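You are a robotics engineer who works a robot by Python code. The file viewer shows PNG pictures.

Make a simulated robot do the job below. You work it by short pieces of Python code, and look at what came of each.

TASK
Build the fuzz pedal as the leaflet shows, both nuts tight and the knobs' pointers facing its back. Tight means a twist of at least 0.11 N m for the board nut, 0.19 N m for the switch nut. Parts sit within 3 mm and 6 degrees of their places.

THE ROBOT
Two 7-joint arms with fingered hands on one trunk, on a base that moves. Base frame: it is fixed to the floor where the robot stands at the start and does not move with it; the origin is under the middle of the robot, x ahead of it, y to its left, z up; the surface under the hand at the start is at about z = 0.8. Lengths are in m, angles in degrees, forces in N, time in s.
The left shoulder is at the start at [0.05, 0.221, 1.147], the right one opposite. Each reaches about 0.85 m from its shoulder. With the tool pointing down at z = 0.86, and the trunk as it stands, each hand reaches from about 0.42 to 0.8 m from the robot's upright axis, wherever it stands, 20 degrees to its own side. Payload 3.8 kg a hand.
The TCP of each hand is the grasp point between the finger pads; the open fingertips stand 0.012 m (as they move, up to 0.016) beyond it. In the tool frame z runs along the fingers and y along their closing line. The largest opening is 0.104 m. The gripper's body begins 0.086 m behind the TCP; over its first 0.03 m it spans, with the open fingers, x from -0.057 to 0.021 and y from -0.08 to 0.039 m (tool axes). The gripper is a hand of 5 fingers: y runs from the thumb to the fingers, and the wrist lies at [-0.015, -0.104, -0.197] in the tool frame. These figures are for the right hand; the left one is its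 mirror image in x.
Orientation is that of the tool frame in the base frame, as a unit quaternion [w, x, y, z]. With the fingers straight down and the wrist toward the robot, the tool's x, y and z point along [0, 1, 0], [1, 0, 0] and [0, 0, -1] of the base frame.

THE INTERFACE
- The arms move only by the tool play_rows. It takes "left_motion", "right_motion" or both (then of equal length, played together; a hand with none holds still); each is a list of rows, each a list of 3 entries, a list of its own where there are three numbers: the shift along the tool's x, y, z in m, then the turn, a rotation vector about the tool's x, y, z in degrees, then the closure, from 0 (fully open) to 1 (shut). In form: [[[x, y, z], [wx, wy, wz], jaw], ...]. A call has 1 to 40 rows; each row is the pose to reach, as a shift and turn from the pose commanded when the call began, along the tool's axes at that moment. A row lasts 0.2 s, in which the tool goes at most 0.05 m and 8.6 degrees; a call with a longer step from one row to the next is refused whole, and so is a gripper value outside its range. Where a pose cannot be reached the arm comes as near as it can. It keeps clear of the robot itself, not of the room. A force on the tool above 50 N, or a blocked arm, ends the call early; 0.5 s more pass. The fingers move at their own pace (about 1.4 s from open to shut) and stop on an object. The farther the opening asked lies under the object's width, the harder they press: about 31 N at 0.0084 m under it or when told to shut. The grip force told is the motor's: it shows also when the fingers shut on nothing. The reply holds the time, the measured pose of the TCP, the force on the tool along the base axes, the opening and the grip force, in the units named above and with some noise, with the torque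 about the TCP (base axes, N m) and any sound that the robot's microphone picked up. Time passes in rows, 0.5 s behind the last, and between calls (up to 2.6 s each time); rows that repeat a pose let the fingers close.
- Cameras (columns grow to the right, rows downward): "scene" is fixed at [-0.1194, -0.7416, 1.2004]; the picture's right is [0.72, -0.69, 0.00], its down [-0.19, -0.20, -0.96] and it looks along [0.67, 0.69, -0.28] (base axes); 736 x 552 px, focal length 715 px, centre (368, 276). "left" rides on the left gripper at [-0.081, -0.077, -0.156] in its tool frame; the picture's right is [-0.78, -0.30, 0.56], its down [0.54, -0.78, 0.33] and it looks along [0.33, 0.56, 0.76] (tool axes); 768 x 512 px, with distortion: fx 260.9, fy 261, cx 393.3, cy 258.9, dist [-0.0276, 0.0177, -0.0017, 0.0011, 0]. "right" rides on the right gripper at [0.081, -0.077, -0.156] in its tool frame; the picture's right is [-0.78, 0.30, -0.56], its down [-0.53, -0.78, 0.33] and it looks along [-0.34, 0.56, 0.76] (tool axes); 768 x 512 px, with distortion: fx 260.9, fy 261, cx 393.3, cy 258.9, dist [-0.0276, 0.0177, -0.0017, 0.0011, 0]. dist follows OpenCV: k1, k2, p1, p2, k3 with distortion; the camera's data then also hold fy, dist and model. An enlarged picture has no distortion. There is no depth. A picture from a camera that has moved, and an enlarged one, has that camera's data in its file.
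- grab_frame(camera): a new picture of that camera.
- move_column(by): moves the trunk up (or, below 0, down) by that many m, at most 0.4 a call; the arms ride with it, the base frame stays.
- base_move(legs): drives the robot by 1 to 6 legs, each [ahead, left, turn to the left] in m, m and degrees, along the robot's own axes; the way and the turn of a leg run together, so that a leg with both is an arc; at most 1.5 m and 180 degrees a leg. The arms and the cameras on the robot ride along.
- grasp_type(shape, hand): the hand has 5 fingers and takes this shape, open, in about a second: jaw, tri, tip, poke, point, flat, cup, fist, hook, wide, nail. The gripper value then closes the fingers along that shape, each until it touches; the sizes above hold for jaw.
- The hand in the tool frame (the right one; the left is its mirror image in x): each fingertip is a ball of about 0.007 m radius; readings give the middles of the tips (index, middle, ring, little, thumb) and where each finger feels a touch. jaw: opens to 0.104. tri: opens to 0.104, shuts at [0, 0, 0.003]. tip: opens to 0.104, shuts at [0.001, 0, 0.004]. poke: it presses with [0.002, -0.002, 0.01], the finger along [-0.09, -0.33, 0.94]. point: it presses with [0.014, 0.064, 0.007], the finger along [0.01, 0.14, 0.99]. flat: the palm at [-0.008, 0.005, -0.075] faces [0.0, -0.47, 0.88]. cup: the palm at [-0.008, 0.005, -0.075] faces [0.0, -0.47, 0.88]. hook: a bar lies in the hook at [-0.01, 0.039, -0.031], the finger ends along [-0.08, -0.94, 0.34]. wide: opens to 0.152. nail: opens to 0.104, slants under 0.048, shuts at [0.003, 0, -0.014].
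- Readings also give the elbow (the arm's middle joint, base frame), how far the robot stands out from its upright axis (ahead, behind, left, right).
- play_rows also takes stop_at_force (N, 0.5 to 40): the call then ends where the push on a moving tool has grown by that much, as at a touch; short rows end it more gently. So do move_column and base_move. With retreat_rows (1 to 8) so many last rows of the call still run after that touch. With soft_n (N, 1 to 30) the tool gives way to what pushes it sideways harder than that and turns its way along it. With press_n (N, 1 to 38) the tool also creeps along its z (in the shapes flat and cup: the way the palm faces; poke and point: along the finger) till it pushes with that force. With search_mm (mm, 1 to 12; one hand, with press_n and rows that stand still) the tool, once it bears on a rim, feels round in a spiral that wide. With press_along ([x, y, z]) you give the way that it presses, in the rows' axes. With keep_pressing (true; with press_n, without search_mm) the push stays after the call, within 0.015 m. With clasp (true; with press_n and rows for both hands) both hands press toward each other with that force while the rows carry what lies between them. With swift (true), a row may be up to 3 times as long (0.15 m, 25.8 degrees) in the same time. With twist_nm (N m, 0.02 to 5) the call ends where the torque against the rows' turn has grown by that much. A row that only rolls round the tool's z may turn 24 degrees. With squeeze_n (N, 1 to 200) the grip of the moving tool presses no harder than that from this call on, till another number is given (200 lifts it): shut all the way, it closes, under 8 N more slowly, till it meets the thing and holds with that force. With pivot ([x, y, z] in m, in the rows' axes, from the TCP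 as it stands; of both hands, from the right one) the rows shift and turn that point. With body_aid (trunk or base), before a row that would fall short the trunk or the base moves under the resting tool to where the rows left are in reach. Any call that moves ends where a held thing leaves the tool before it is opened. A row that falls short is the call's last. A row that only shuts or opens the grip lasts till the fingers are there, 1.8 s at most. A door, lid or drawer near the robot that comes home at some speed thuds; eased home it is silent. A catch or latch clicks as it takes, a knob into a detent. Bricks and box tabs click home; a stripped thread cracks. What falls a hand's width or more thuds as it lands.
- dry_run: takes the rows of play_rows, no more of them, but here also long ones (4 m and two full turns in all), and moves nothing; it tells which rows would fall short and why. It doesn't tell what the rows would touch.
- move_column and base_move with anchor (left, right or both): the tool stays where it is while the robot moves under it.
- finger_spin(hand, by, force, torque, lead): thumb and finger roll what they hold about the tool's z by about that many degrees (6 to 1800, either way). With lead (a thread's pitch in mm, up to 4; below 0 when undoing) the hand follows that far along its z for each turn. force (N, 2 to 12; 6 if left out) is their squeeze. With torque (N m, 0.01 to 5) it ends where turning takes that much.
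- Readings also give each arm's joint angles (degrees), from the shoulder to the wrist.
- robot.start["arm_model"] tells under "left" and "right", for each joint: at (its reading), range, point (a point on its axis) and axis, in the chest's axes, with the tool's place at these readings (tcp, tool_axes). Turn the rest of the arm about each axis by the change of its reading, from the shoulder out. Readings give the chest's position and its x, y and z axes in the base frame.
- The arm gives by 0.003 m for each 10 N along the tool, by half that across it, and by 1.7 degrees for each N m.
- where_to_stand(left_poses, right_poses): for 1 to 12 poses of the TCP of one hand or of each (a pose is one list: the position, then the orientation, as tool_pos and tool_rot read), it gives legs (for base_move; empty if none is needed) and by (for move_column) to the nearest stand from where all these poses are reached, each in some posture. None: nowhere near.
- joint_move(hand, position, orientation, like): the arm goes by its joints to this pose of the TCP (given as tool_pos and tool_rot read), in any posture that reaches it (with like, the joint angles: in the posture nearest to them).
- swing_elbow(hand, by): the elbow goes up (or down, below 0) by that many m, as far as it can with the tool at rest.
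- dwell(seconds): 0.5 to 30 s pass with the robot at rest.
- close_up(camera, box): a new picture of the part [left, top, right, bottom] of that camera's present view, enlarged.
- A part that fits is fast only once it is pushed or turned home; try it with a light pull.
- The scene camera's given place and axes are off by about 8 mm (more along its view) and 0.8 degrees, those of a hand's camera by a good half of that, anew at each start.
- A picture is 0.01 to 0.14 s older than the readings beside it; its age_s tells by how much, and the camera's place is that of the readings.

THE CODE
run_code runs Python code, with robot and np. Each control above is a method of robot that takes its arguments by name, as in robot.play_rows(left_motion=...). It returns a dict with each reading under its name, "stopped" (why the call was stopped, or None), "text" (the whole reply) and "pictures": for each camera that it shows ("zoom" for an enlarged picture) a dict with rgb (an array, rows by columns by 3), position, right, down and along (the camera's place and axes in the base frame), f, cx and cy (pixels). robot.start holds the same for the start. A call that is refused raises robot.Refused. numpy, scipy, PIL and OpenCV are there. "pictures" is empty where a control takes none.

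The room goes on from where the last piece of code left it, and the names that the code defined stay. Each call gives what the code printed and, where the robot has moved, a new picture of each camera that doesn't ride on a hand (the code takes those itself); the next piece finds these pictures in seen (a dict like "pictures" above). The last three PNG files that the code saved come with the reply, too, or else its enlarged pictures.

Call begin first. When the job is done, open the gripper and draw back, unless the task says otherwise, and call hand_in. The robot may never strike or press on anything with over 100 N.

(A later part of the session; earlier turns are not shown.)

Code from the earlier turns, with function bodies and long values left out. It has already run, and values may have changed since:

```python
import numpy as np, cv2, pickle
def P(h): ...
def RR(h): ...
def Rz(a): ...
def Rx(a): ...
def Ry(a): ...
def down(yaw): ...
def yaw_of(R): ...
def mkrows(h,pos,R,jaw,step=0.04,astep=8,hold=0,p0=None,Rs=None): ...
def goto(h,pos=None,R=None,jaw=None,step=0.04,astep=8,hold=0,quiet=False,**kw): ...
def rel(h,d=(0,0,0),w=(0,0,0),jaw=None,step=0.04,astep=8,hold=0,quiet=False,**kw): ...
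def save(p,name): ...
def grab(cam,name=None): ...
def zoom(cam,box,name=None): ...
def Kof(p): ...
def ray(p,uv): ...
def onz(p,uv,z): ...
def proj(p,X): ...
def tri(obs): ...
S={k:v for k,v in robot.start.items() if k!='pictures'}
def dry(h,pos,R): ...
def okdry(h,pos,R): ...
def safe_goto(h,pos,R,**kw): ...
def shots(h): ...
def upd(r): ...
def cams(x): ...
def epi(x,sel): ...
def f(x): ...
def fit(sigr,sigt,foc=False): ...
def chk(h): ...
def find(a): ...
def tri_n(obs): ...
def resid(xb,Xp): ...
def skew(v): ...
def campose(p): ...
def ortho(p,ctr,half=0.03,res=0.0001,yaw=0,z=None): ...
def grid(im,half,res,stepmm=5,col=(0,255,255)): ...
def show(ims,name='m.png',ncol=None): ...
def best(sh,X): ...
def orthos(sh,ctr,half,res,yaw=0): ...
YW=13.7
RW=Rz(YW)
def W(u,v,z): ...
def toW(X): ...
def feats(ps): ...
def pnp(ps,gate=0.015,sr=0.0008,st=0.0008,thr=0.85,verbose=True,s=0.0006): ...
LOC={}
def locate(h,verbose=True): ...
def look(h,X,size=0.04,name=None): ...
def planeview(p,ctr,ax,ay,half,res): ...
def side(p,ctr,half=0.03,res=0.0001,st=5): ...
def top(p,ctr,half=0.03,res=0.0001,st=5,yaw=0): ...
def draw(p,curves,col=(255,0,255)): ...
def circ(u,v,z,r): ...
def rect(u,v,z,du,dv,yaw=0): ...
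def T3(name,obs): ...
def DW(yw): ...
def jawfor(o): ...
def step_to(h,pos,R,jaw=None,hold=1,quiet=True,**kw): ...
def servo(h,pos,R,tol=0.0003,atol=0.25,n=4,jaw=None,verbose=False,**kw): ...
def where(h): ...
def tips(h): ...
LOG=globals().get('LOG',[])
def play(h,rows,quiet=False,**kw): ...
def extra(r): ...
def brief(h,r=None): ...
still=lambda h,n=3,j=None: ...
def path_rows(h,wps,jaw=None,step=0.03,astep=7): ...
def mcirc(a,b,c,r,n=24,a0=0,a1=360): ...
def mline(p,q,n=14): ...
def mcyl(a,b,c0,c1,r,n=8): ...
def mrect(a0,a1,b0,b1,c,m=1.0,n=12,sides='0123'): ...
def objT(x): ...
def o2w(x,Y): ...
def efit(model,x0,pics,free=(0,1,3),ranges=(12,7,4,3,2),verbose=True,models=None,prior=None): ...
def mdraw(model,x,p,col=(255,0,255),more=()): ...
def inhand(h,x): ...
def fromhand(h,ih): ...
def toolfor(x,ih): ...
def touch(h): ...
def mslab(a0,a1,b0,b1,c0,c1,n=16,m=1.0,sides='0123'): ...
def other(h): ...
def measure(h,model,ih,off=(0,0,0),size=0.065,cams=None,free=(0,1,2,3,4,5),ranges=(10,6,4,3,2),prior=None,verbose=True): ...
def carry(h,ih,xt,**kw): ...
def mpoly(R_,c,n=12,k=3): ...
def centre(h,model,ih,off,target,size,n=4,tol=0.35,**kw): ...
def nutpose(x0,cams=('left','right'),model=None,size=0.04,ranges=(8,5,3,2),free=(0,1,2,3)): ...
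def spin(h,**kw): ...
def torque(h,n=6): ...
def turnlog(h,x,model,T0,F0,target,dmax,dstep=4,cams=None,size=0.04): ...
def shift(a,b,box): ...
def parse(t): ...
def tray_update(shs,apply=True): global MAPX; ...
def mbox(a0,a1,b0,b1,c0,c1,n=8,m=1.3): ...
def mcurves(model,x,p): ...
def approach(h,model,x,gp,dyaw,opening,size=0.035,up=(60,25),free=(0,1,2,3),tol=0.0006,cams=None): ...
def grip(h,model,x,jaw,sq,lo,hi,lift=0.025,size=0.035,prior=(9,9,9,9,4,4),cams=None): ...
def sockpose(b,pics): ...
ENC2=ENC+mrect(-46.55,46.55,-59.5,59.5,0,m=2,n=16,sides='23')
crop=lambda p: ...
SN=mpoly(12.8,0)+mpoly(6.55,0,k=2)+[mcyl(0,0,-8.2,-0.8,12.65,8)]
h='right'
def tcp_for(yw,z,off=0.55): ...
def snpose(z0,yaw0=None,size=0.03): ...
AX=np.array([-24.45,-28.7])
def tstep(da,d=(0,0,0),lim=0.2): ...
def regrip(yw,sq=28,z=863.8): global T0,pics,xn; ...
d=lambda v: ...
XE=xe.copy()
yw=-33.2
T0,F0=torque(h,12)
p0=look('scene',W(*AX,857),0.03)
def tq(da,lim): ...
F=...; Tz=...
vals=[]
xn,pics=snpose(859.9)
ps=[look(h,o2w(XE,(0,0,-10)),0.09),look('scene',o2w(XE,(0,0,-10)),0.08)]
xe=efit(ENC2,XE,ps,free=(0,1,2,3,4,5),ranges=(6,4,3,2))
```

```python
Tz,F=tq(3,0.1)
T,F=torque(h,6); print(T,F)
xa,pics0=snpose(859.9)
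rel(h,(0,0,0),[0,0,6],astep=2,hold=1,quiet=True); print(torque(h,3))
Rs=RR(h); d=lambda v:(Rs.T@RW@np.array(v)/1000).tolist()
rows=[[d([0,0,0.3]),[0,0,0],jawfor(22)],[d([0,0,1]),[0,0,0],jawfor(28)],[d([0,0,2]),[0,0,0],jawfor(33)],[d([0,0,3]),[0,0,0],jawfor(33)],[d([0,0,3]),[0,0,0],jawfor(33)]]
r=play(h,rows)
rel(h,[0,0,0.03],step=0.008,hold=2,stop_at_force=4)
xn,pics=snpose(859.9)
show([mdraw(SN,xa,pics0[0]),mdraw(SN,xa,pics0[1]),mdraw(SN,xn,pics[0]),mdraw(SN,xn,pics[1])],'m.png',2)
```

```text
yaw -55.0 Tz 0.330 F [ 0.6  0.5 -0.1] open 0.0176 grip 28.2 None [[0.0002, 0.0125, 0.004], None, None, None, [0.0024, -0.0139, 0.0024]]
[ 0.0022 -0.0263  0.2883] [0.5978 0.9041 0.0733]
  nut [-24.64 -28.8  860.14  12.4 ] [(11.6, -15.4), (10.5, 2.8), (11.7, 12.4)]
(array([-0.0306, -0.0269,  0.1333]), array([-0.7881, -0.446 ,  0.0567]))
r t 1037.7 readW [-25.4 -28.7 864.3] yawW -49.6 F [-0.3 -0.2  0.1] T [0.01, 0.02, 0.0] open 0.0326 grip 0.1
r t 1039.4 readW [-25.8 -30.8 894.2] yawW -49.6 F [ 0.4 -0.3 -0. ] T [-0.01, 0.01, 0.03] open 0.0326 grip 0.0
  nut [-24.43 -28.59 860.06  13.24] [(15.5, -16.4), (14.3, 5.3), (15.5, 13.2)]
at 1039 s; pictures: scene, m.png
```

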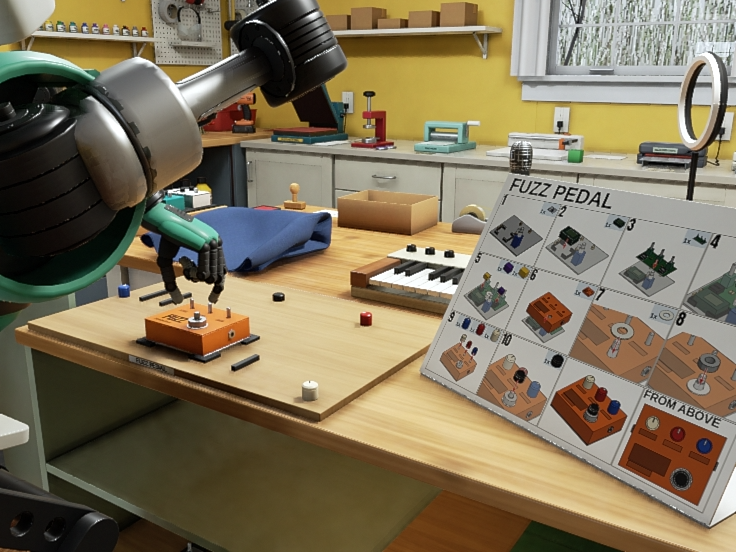

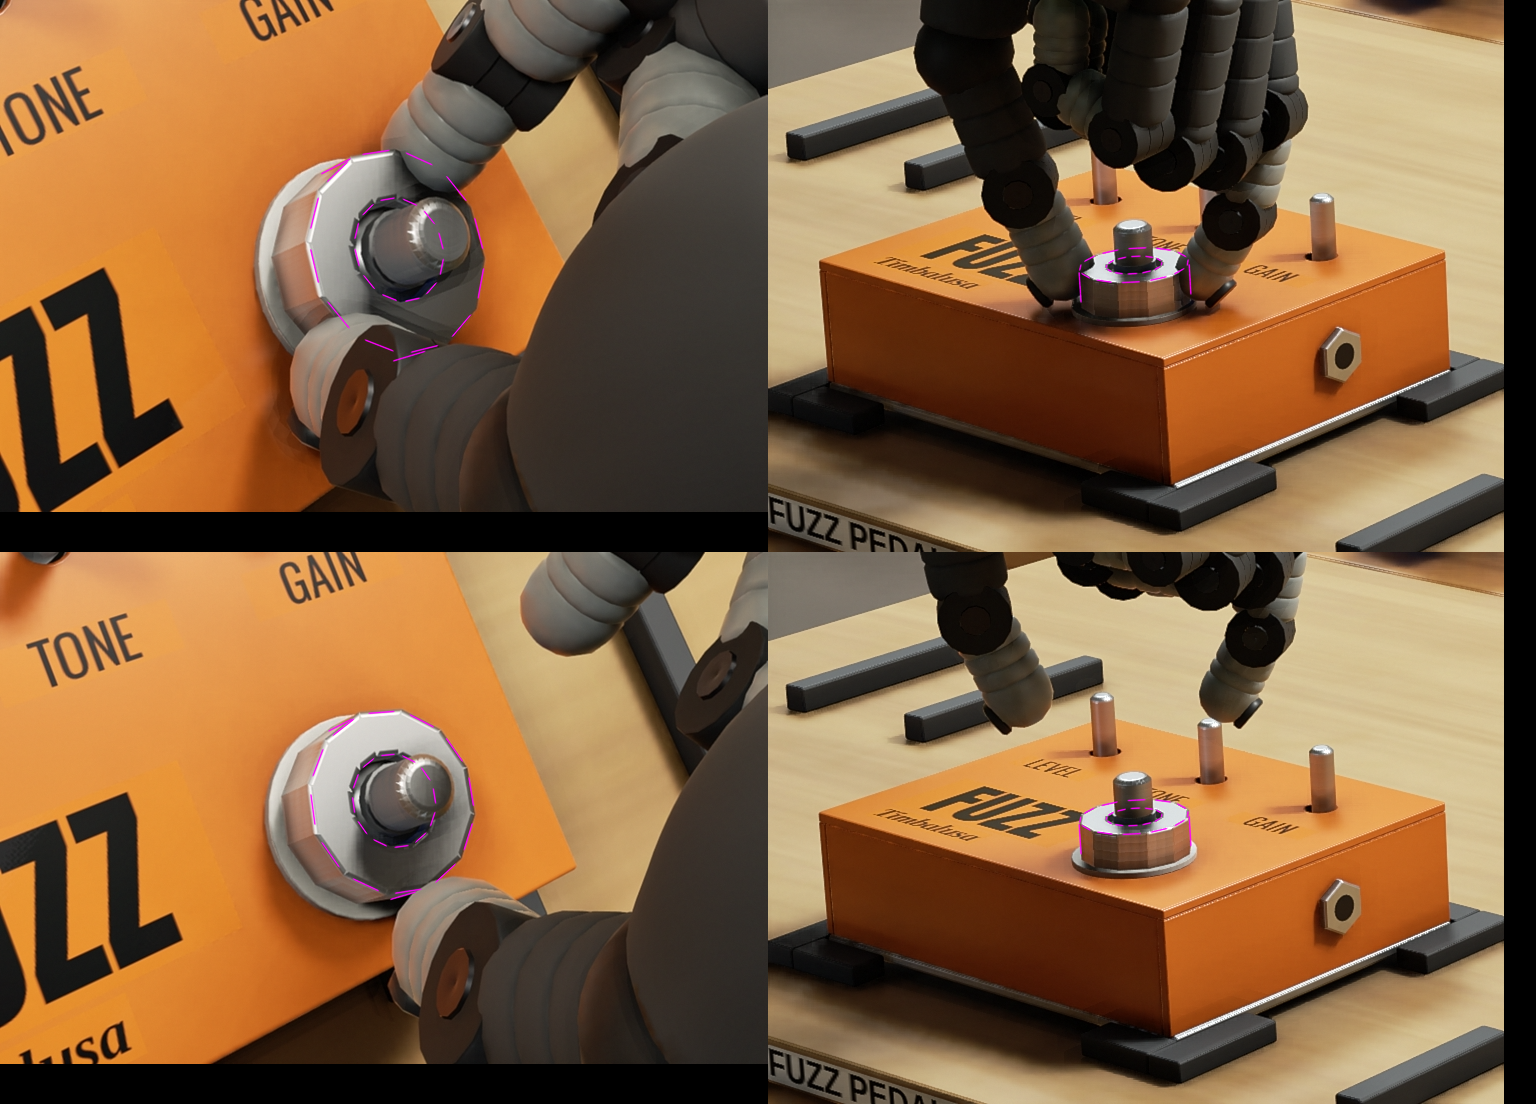

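```python
XE=xe.copy()
r=safe_goto(h,W(60,-120,940),DW(-30),hold=2)
locate(h,verbose=False); where(h)
KN={'cream':(-48,-245),'red':(202,-165),'blue':(87,268),'cap':(224,32)}
ims=[]
for k,(u,v) in KN.items():
    ims.append(np.asarray(look('scene',W(u,v,822),0.03)['rgb'])[100:452,150:586])
a=zoom('scene',[425,300,585,420]); b=zoom('scene',[560,380,736,512])
show(ims,'k.png',4); show([a['rgb'],b['rgb']],'m.png',2)
for yw in (-150,-120,-90,-60,-30,0,30):
    print(yw,[okdry('right',W(u,v,826),DW(yw))[0] for u,v in (KN['cream'],KN['red'],KN['cap'],(27.5,36))])
```

```text
r t 1041.1 readW [  61.3 -118.3  940.7] yawW -30.0 F [0.2 0.2 0.1] T [0.0, -0.02, -0.01] open 0.0326 grip 0.0
r W [  60.35 -118.42  941.83] yawW -29.90 tilt [ 0.02 -0.35] read [  61.3 -118.3  940.7] F [0.2 0.2 0.1] open 0.0326 grip 0.0
-150 [True, False, False, True]
-120 [True, False, False, True]
-90 [True, True, False, True]
-60 [True, True, False, True]
-30 [False, True, True, True]
0 [False, True, True, True]
30 [True, True, True, True]
at 1041 s; pictures: scene, k.png, m.png
```

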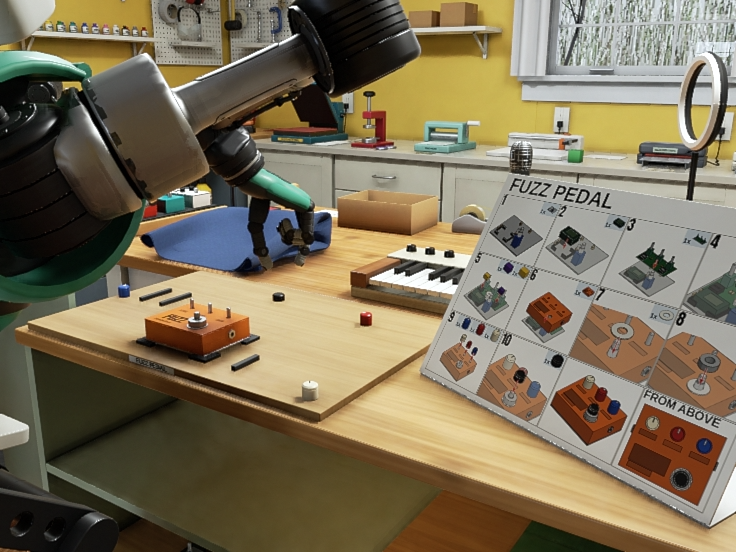

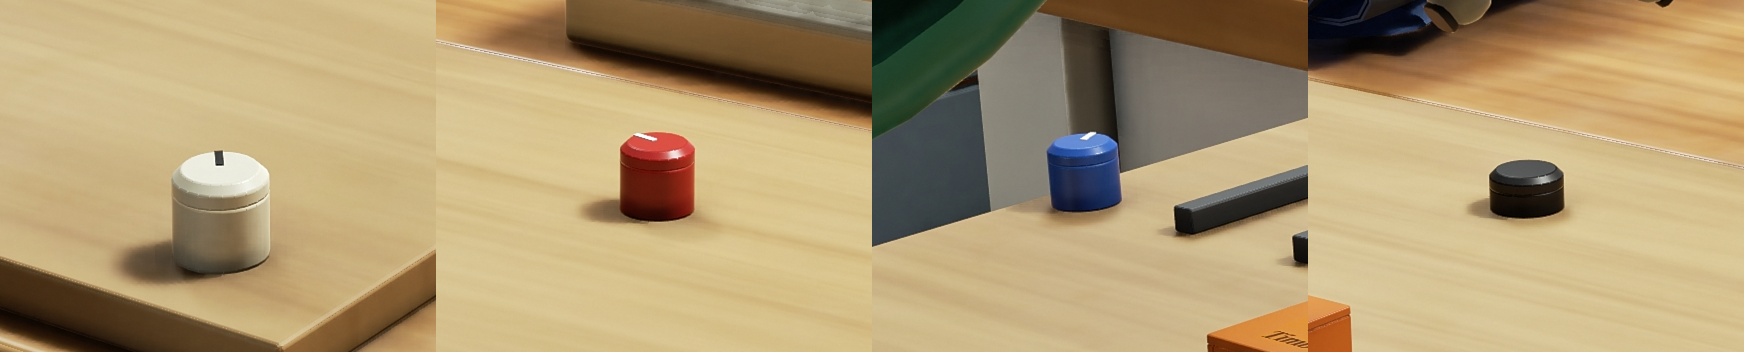

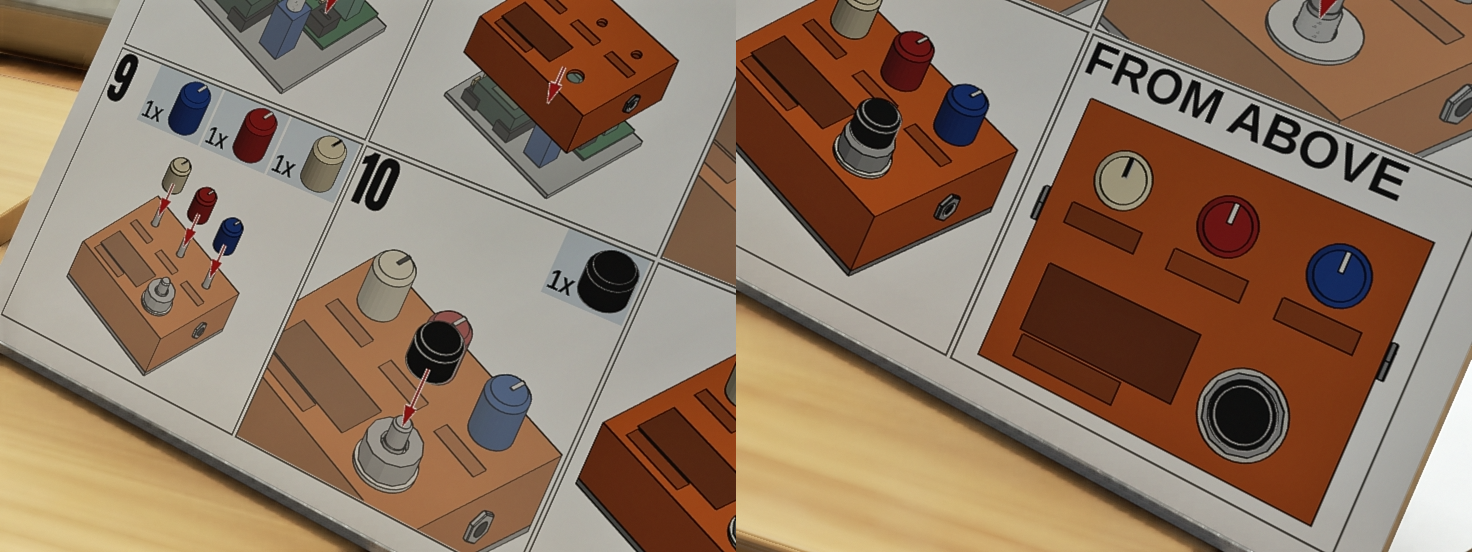

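```python
r=safe_goto(h,W(-48,-245,885),DW(-62),jaw=jawfor(32),hold=2)
locate(h,verbose=False); where(h)
X=W(-48,-245,824); pics=[look(h,X,0.03),look('scene',X,0.03)]
show([pics[0]['rgb'],pics[1]['rgb'],top(pics[0],W(-48,-245,831.5),0.02,0.00008,st=2),side(pics[1],W(-48,-245,822),0.02,0.00008,st=2)],'m.png',2)
```

```text
r t 1042.7 readW [ -50.8 -244.4  885. ] yawW -61.9 F [-0.2 -0.4  0.5] T [-0.06, 0.05, 0.03] open 0.0318 grip 0.0
r W [ -50.39 -244.04  885.39] yawW -61.77 tilt [-0.11  0.02] read [ -50.8 -244.4  885. ] F [-0.2 -0.4  0.5] open 0.0318 grip 0.0
at 1043 s; pictures: scene, m.png
```

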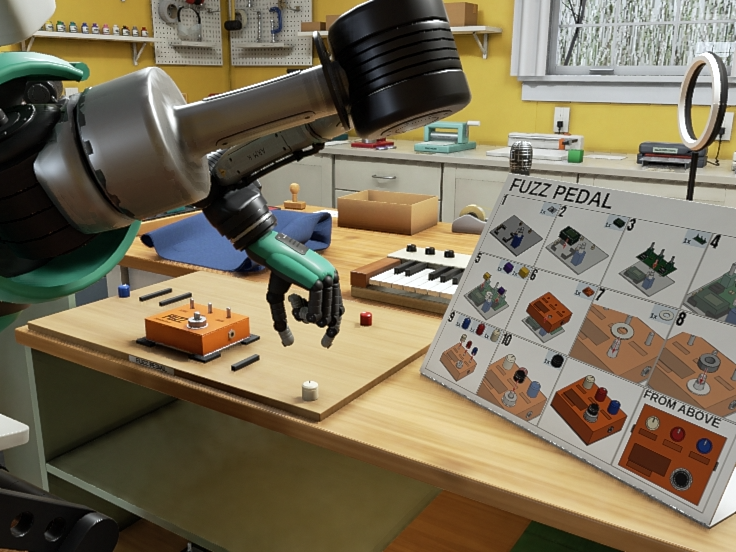

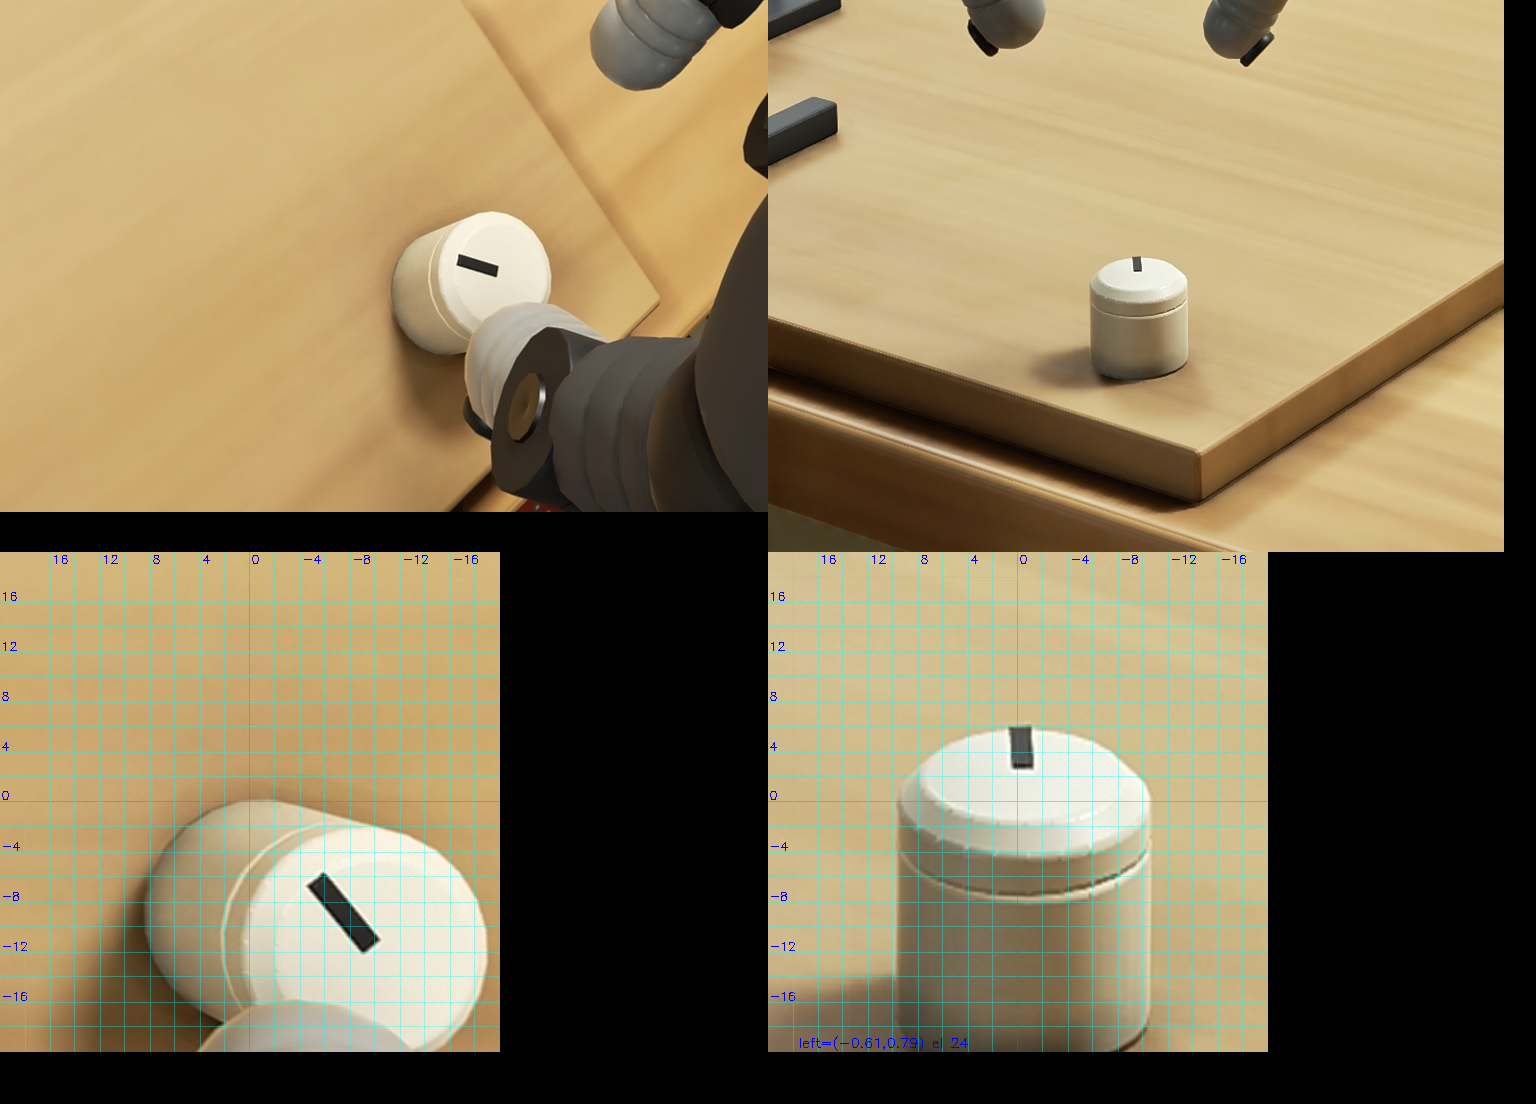

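```python
A,ea=tri([(pics[0],(497.5,272)),(pics[1],(370,270.5))]); B,eb=tri([(pics[0],(458.5,260)),(pics[1],(369,257))])
A=toW(A);B=toW(B); print(A,ea,B,eb,np.linalg.norm(B-A),np.degrees(np.arctan2(*(B-A)[1::-1])))
def marc(z,r,near=True,span=75,n=16): return ('arc',(z,r,near,span,n))
_mc1=mcurves if '_mc1' not in mcurves.__code__.co_names else _mc1
def mcurves(model,x,p):
    out=_mc1([m for m in model if m[0]!='arc'],x,p)
    o,R=objT(x); c=R.T@(campose(p)[0]-o)*1000; a=np.degrees(np.arctan2(c[1],c[0]))
    for k,d in model:
        if k=='arc':
            z,r,near,span,n=d; a0=a if near else a+180
            out.append(mcirc(0,0,z,r,n,a0-span,a0+span)[1])
    return out
def knobmodel(r=9.9,H=18.6,ptr=True):
    m=[mcyl(0,0,-H+1,-3,r,10),marc(-H+0.2,r-0.1,True,70),marc(-5.3,r,True,60,12)]
    if ptr: m+=[mline((1.6,0.85,0.3),(7.2,0.85,0.3),10),mline((1.6,-0.85,0.3),(7.2,-0.85,0.3),10),mline((0.85,-0.5,0.3),(0.85,0.5,0.3),3),mline((7.9,-0.5,0.3),(7.9,0.5,0.3),3)]
    return m
KM=knobmodel()
d_=(B-A)/np.linalg.norm(B-A); c0=A-0.85*d_
x=efit(KM,[c0[0],c0[1],c0[2]-0.3,40,0,0],pics,free=(0,1,2,3),ranges=(5,3,2))
xk=x.copy()
show([mdraw(KM,x,pics[0]),mdraw(KM,x,pics[1]),top(pics[0],W(*x[:3]),0.015,0.00006,st=2),side(pics[1],W(x[0],x[1],x[2]-10),0.018,0.00007,st=2)],'m.png',2)
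```

```text
[ -59.5926 -254.582   831.6476] [0.03, 0.03] [ -54.2938 -250.256   831.5923] [0.02, 0.02] 6.840580447052001 39.22882681929491
  fit [ -60.25 -255.11  831.46   39.43    0.      0.  ] n 133 inl 0.94 med 0.28
at 1043 s; pictures: m.png
```

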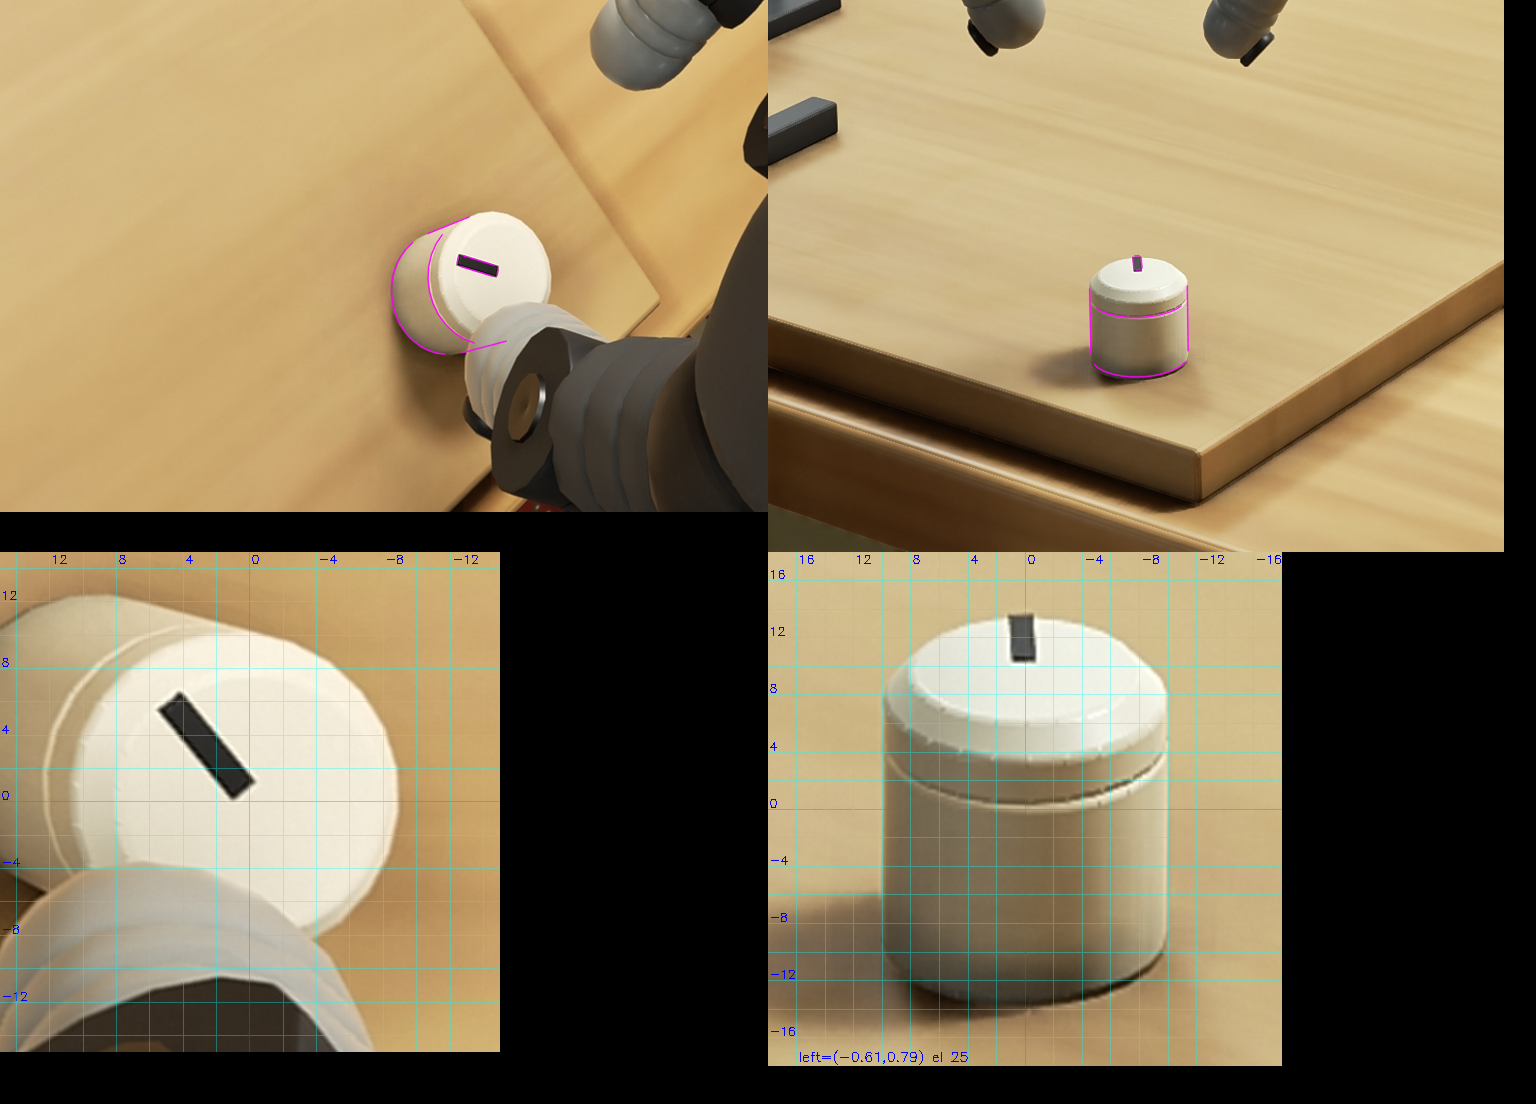

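```python
def msil(): return ('sil',None)
_mc2=mcurves if '_mc2' not in mcurves.__code__.co_names else _mc2
def mcurves(model,x,p):
    out=_mc2([m for m in model if m[0]!='sil'],x,p)
    o,R=objT(x); c=R.T@(campose(p)[0]-o)*1000; a=np.degrees(np.arctan2(c[1],c[0])); el=np.degrees(np.arctan2(c[2],np.hypot(c[0],c[1])))
    for k,d in model:
        if k=='sil':
            r1,r0,dz=d or (9.85,8.0,2.0)
            if el>45: out.append(mcirc(0,0,-dz,r1,18,a+180-70,a+180+70)[1])
            else: out.append(mcirc(0,0,0,r0,10,a+180-40,a+180+40)[1])
    return out
KM=knobmodel()+[msil()]
x=efit(KM,xk,pics,free=(0,1,2,3),ranges=(4,3,2))
print(okdry(h,W(x[0],x[1],828),DW(-62)))
def gp_for(x,yw,dz=-3.0,off=0.55):
    """object point for the TCP so that the balls meet the axis"""
    o,R=objT(x); return R.T@(-DW(yw)[:,0]*off)+[0,0,dz]
yw=-62
x,pics,ok=approach(h,KM,x,gp_for(x,yw),yw-x[3],30,cams=['right','scene'],tol=0.0005,up=(50,22)); print(ok)
s=look('scene',o2w(x,(0,0,-3)),0.03)
show([mdraw(KM,x,pics[0]),mdraw(KM,x,s)],'m.png',2)
```

```text
fit [ -60.28 -255.17  831.44   39.74    0.      0.  ] n 156 inl 0.88 med 0.42
(True, 'every row is in reach')
  fit [ -60.2  -255.12  831.5    39.29    0.      0.  ] n 155 inl 0.83 med 0.56
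r W [ -60.3  -255.17  828.01] yawW -62.37 tilt [-0.3   0.09] read [ -60.2 -255.4  827.5] F [1.1 0.6 0. ] open 0.0298 grip 0.1
  fit [ -60.33 -255.52  831.5    39.9     0.      0.  ] n 92 inl 0.82 med 0.34
  index [ -49.6 -274.7  823.8] middle [ -69.  -255.3  874.6] thumb [ -71.3 -235.1  825.6] mid [ -60.5 -254.9  824.7] {}
True
at 1048 s; pictures: scene, m.png
```

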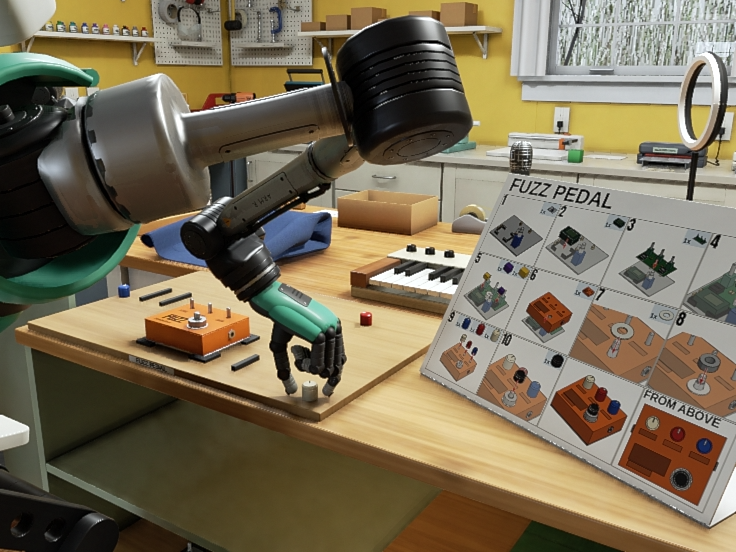

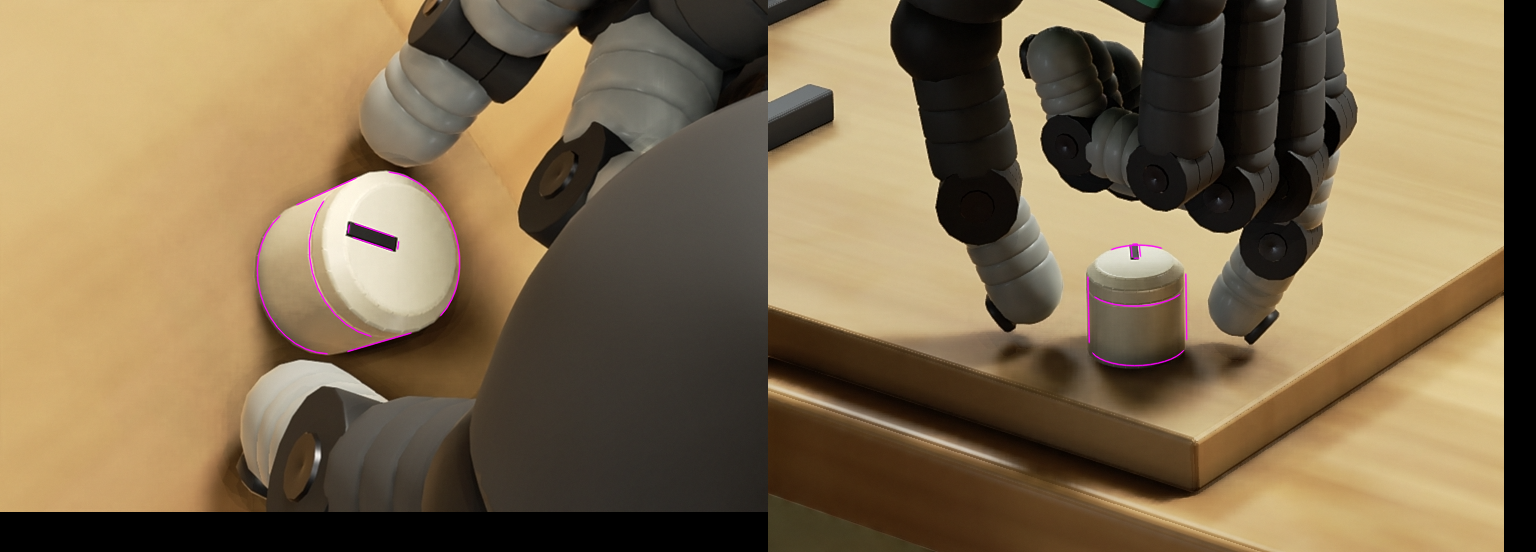

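```python
x,ih,pics=grip(h,KM,x,jawfor(12),6,14,22,lift=0.03,size=0.03,cams=['right','scene'])
show([mdraw(KM,x,p) for p in pics],'m.png',2)
```

```text
r t 1049.5 readW [ -60.4 -255.5  827.3] yawW -62.5 F [-0.1  0.   0.2] T [0.02, -0.02, 0.01] open 0.0144 grip 6.3
  index [ -54.7 -266.4  823.7] middle [ -68.4 -256.8  881.9] thumb [ -68.4 -240.   825.1] mid [ -61.5 -253.2  824.4] {'right_touch': [[0.001, 0.0082, 0.0043], None, None, None, [-0.0006, -0.011, 0.0012]]}
  fit [ -60.96 -254.3   831.5    27.76    0.      0.  ] n 59 inl 0.85 med 0.53
  in hand [ 0.0903 -1.2828 -3.5518]
r t 1051.9 readW [ -59.6 -255.6  856.7] yawW -62.5 F [ 0.4 -0.1  0.2] T [0.01, -0.01, -0.02] open 0.0143 grip 6.3
  touch [[0.0015, 0.0073, 0.0038], None, None, None, [-0.0004, -0.0109, 0.0019]]
  fit [ -60.73 -253.15  862.04   43.5     0.81    0.42] n 155 inl 0.90 med 0.31
  in hand [ 0.365  -1.4328 -4.1463]
at 1052 s; pictures: scene, m.png
```

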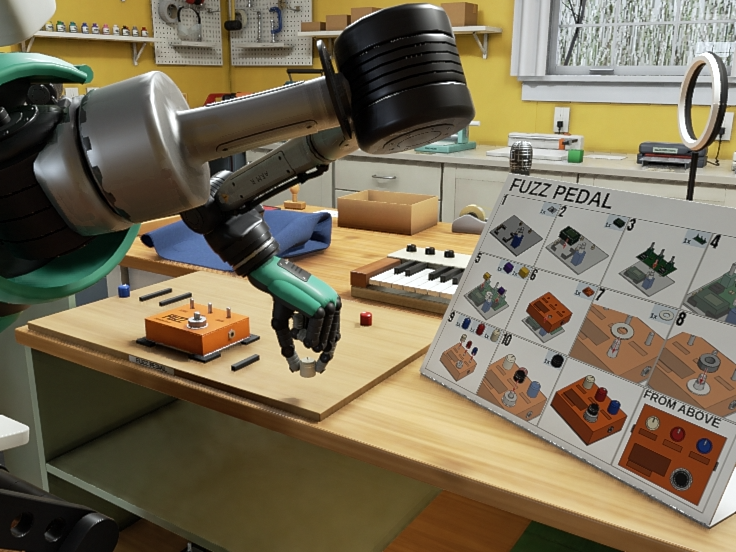

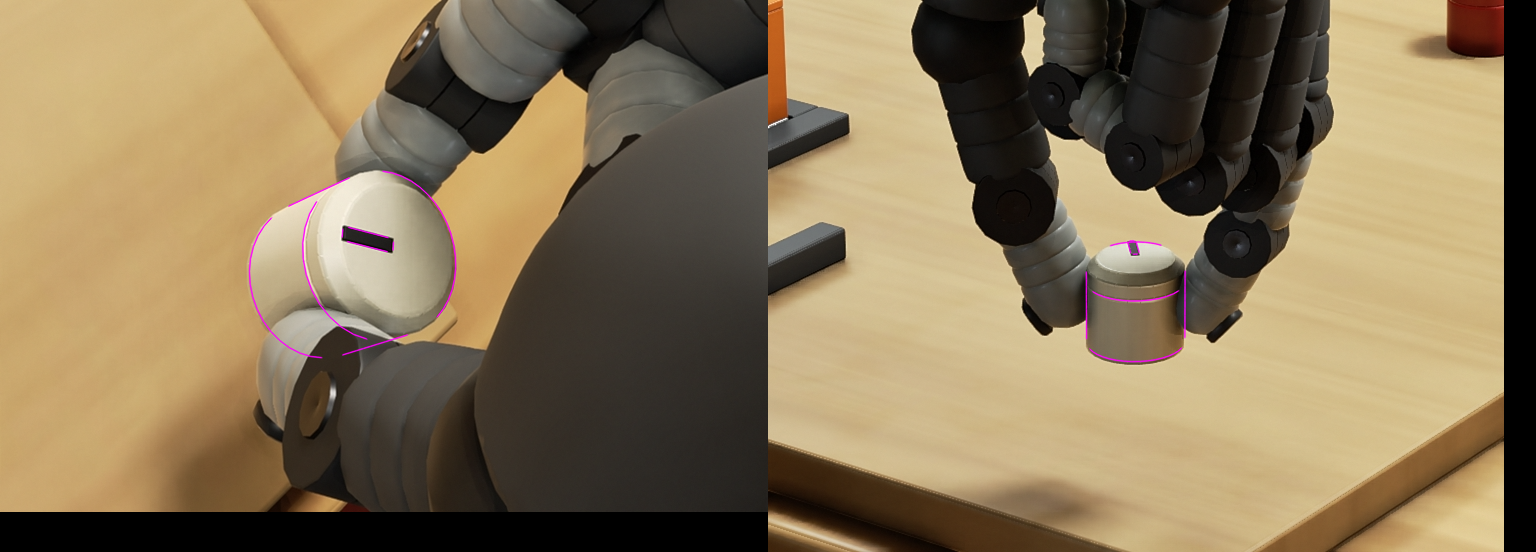

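```python
r=safe_goto('left',W(80,290,960),DW(-55),hold=1)
SH={'cream':(27.8,36.4),'red':(27.8,-1.2),'blue':(27.5,-39.1)}
locate(h,verbose=False)
pos,Rt=toolfor(np.array([28.4,36.2,905,-0.6,0,0]),ih); ywp=yaw_of(Rt)-YW; print(toW(pos),ywp,np.degrees(RW.T@Rt[:,2])[:2])
rows=path_rows(h,[(W(-60,-255,905),-62.5),(pos,ywp)],step=0.016)
print(len(rows),robot.dry_run(right_motion=rows)['text'].split('\n')[0])
r=play(h,rows+[rows[-1]]*2)
x,ih,pics=measure(h,KM,ih,(0,0,-22),size=0.05,cams=['right','scene','left'],prior=(9,9,9,9,4,4)); print(ih[0]*1000)
SHM=[mcyl(0,0,-13,-1.5,2.95,12)]
xs=efit(SHM,[28.3,36.2,864.8,0,0,0],pics,free=(0,1),ranges=(6,4,3,2))
show([draw(p,[o2w(x,cu) for cu in mcurves(KM,x,p)]+[o2w(xs,cu) for cu in mcurves(SHM,xs,p)]) for p in pics],'m.png',2)
```

```text
l t 1053.4 readW [ 80.8 289.3 958.5] yawW -55.0 F [ 1.   0.1 -0.3] T [0.0, 0.03, -0.03] open 0.0354 grip 0.0
[ 27.6138  34.8832 900.8737] -106.47122231927624 [-0.414  -0.6409]
23 every row is in reach
r t 1058.7 readW [ 27.9  34.7 900.5] yawW -106.6 F [0.4 0.3 0.3] T [0.02, 0.03, 0.01] open 0.0136 grip 6.1
  fit [ 29.07  37.18 906.22  -0.9    2.03  -1.07] n 161 inl 0.73 med 0.41
[ 1.2735 -1.3972 -5.5149]
  fit [ 27.78  36.39 864.8    0.     0.     0.  ] n 51 inl 0.94 med 0.02
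at 1059 s; pictures: scene, m.png
```

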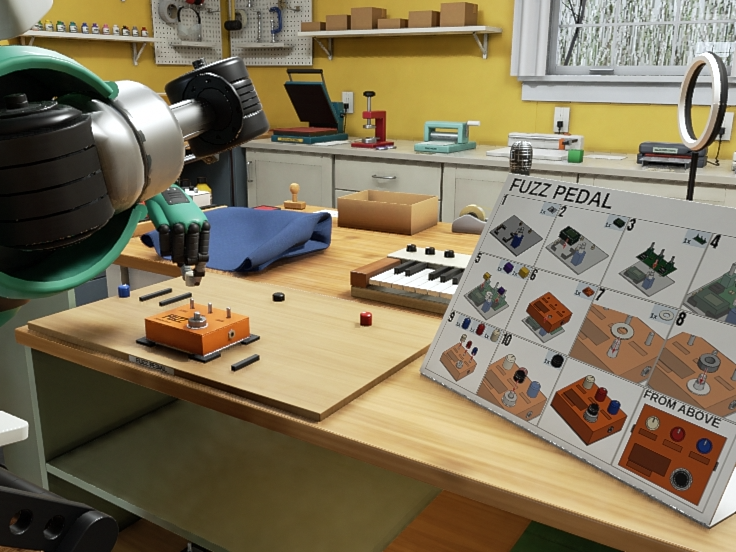

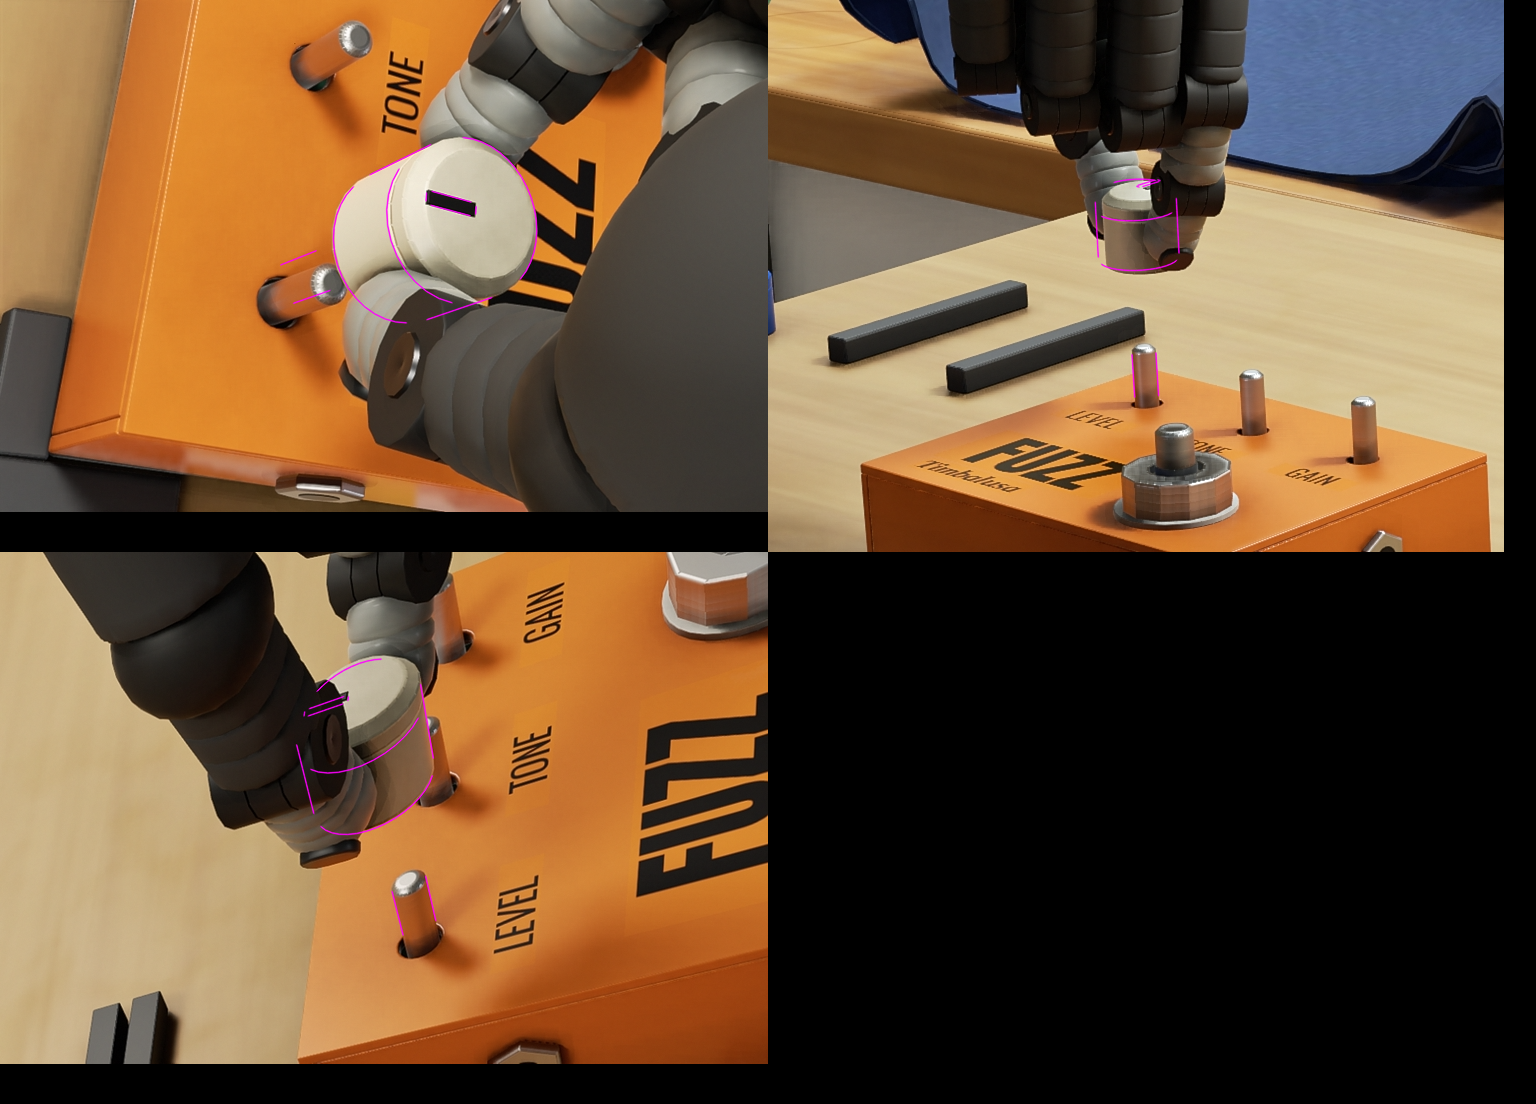

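```python
ps=[look('scene',o2w(XE,(0,0,-5)),0.08),look('left',o2w(XE,(0,0,-5)),0.11)]
XE=efit(ENC2,XE,ps,free=(0,1,2,3),ranges=(5,3,2))
SHP={}
for k,(u,v) in SH.items():
    pp=[look('scene',W(u,v,860),0.03),look('left',W(u,v,860),0.03)]
    SHP[k]=efit(SHM,[u,v,864.8,0,0,0],pp,free=(0,1),ranges=(5,3,2),prior=(0.7,0.7,1,1,1,1))
print([(k,(m[0] if m[0]!='c' else len(m[1]))) for k,m in enumerate(ENC2)], [m for m in ENC2 if m[0]!='c'])
def w2o(x,X):
    o,R=objT(x); return (np.array(X)-o)@R*1000
def pedmodel(free_shafts):
    m=[q for q in ENC2 if not (q[0]=='c' and np.ptp(q[1][:,0])>11 and np.ptp(q[1][:,0])<20 and np.ptp(q[1][:,1])>11 and np.ptp(q[1][:,1])<20)]
    for k in free_shafts:
        a,b,c=w2o(XE,W(*SHP[k][:3])); m.append(mcyl(a,b,c-13,c-1.5,2.95,10))
    return m
def anchor(h,model,size=0.075,ctr=None,ranges=(16,10,6,4,3,2)):
    """correct LOC[h] so that the pedal model fits at XE"""
    p=look(h,o2w(XE,(15,10,0)) if ctr is None else ctr,size)
    xf=efit(model,XE,[p],free=(0,1,2,3),ranges=ranges,prior=(3,3,3,0.2,1,1))
    o1,R1=objT(xf); o0,R0_=objT(XE); Rd=R0_@R1.T
    L=LOC[h]; c,Rc=L['pose']; L['pose']=(o0+Rd@(c-o1),Rd@Rc); L['p']=o0+Rd@(L['p']-o1); L['R']=Rd@L['R']
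    for q in L['sh']: q['pose']=L['pose']
    p['pose']=L['pose']; return p
PM=pedmodel(['cream','red','blue']); print(len(PM),len(ENC2))
locate(h); p=anchor(h,PM); where(h)
pics=[look(c,o2w(x,(0,0,-22)),0.05) for c in ('right','scene','left')]
x0=x.copy(); x0[:3]=[28,35.5,905]
x=efit(KM,fromhand(h,ih),pics,free=(0,1,2,3,4,5),ranges=(8,5,3,2),prior=(9,9,9,9,3,3)); print(inhand(h,x)[0]*1000)
show([mdraw(PM,XE,p)]+[mdraw(KM,x,q) for q in pics],'m.png',2)
```

```text
fit [  1.84  -0.42 849.37  -0.4    0.32  -0.16] n 301 inl 0.70 med 0.51
  fit [ 27.82  36.42 864.8    0.     0.     0.  ] n 50 inl 1.00 med 0.03
  fit [ 27.65  -1.44 864.8    0.     0.     0.  ] n 38 inl 1.00 med 0.01
  fit [ 27.43 -39.4  864.8    0.     0.     0.  ] n 39 inl 0.97 med 0.20
[(0, 'box'), (1, 16), (2, 16), (3, 16), (4, 24), (5, 16), (6, 16)] [('box', (-46.55, 46.55, -59.5, 59.5, -30.3, 0, 16, 2))]
9 7
  pnp 1 near 0 of 73 rot [-0.  0.  0.] shift [-0.09 -0.03 -0.01] sd [0.62 0.71 0.72]
  tool W [ 27.46  36.24 900.68] yawW -106.41 tilt [0.16 0.26]  reading W [ 27.9  34.7 900.5]
  fit [  1.25   1.94 849.67  -0.88   0.32  -0.16] n 123 inl 0.84 med 0.30
r W [ 27.76  34.1  900.37] yawW -105.93 tilt [0.16 0.26] read [ 27.9  34.7 900.5] F [0.4 0.3 0.3] open 0.0136 grip 6.1
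  fit [ 29.21  35.05 905.69  -0.74   2.15  -1.72] n 178 inl 0.84 med 0.42
[ 1.1366 -1.3351 -5.3053]
at 1059 s; pictures: m.png
```

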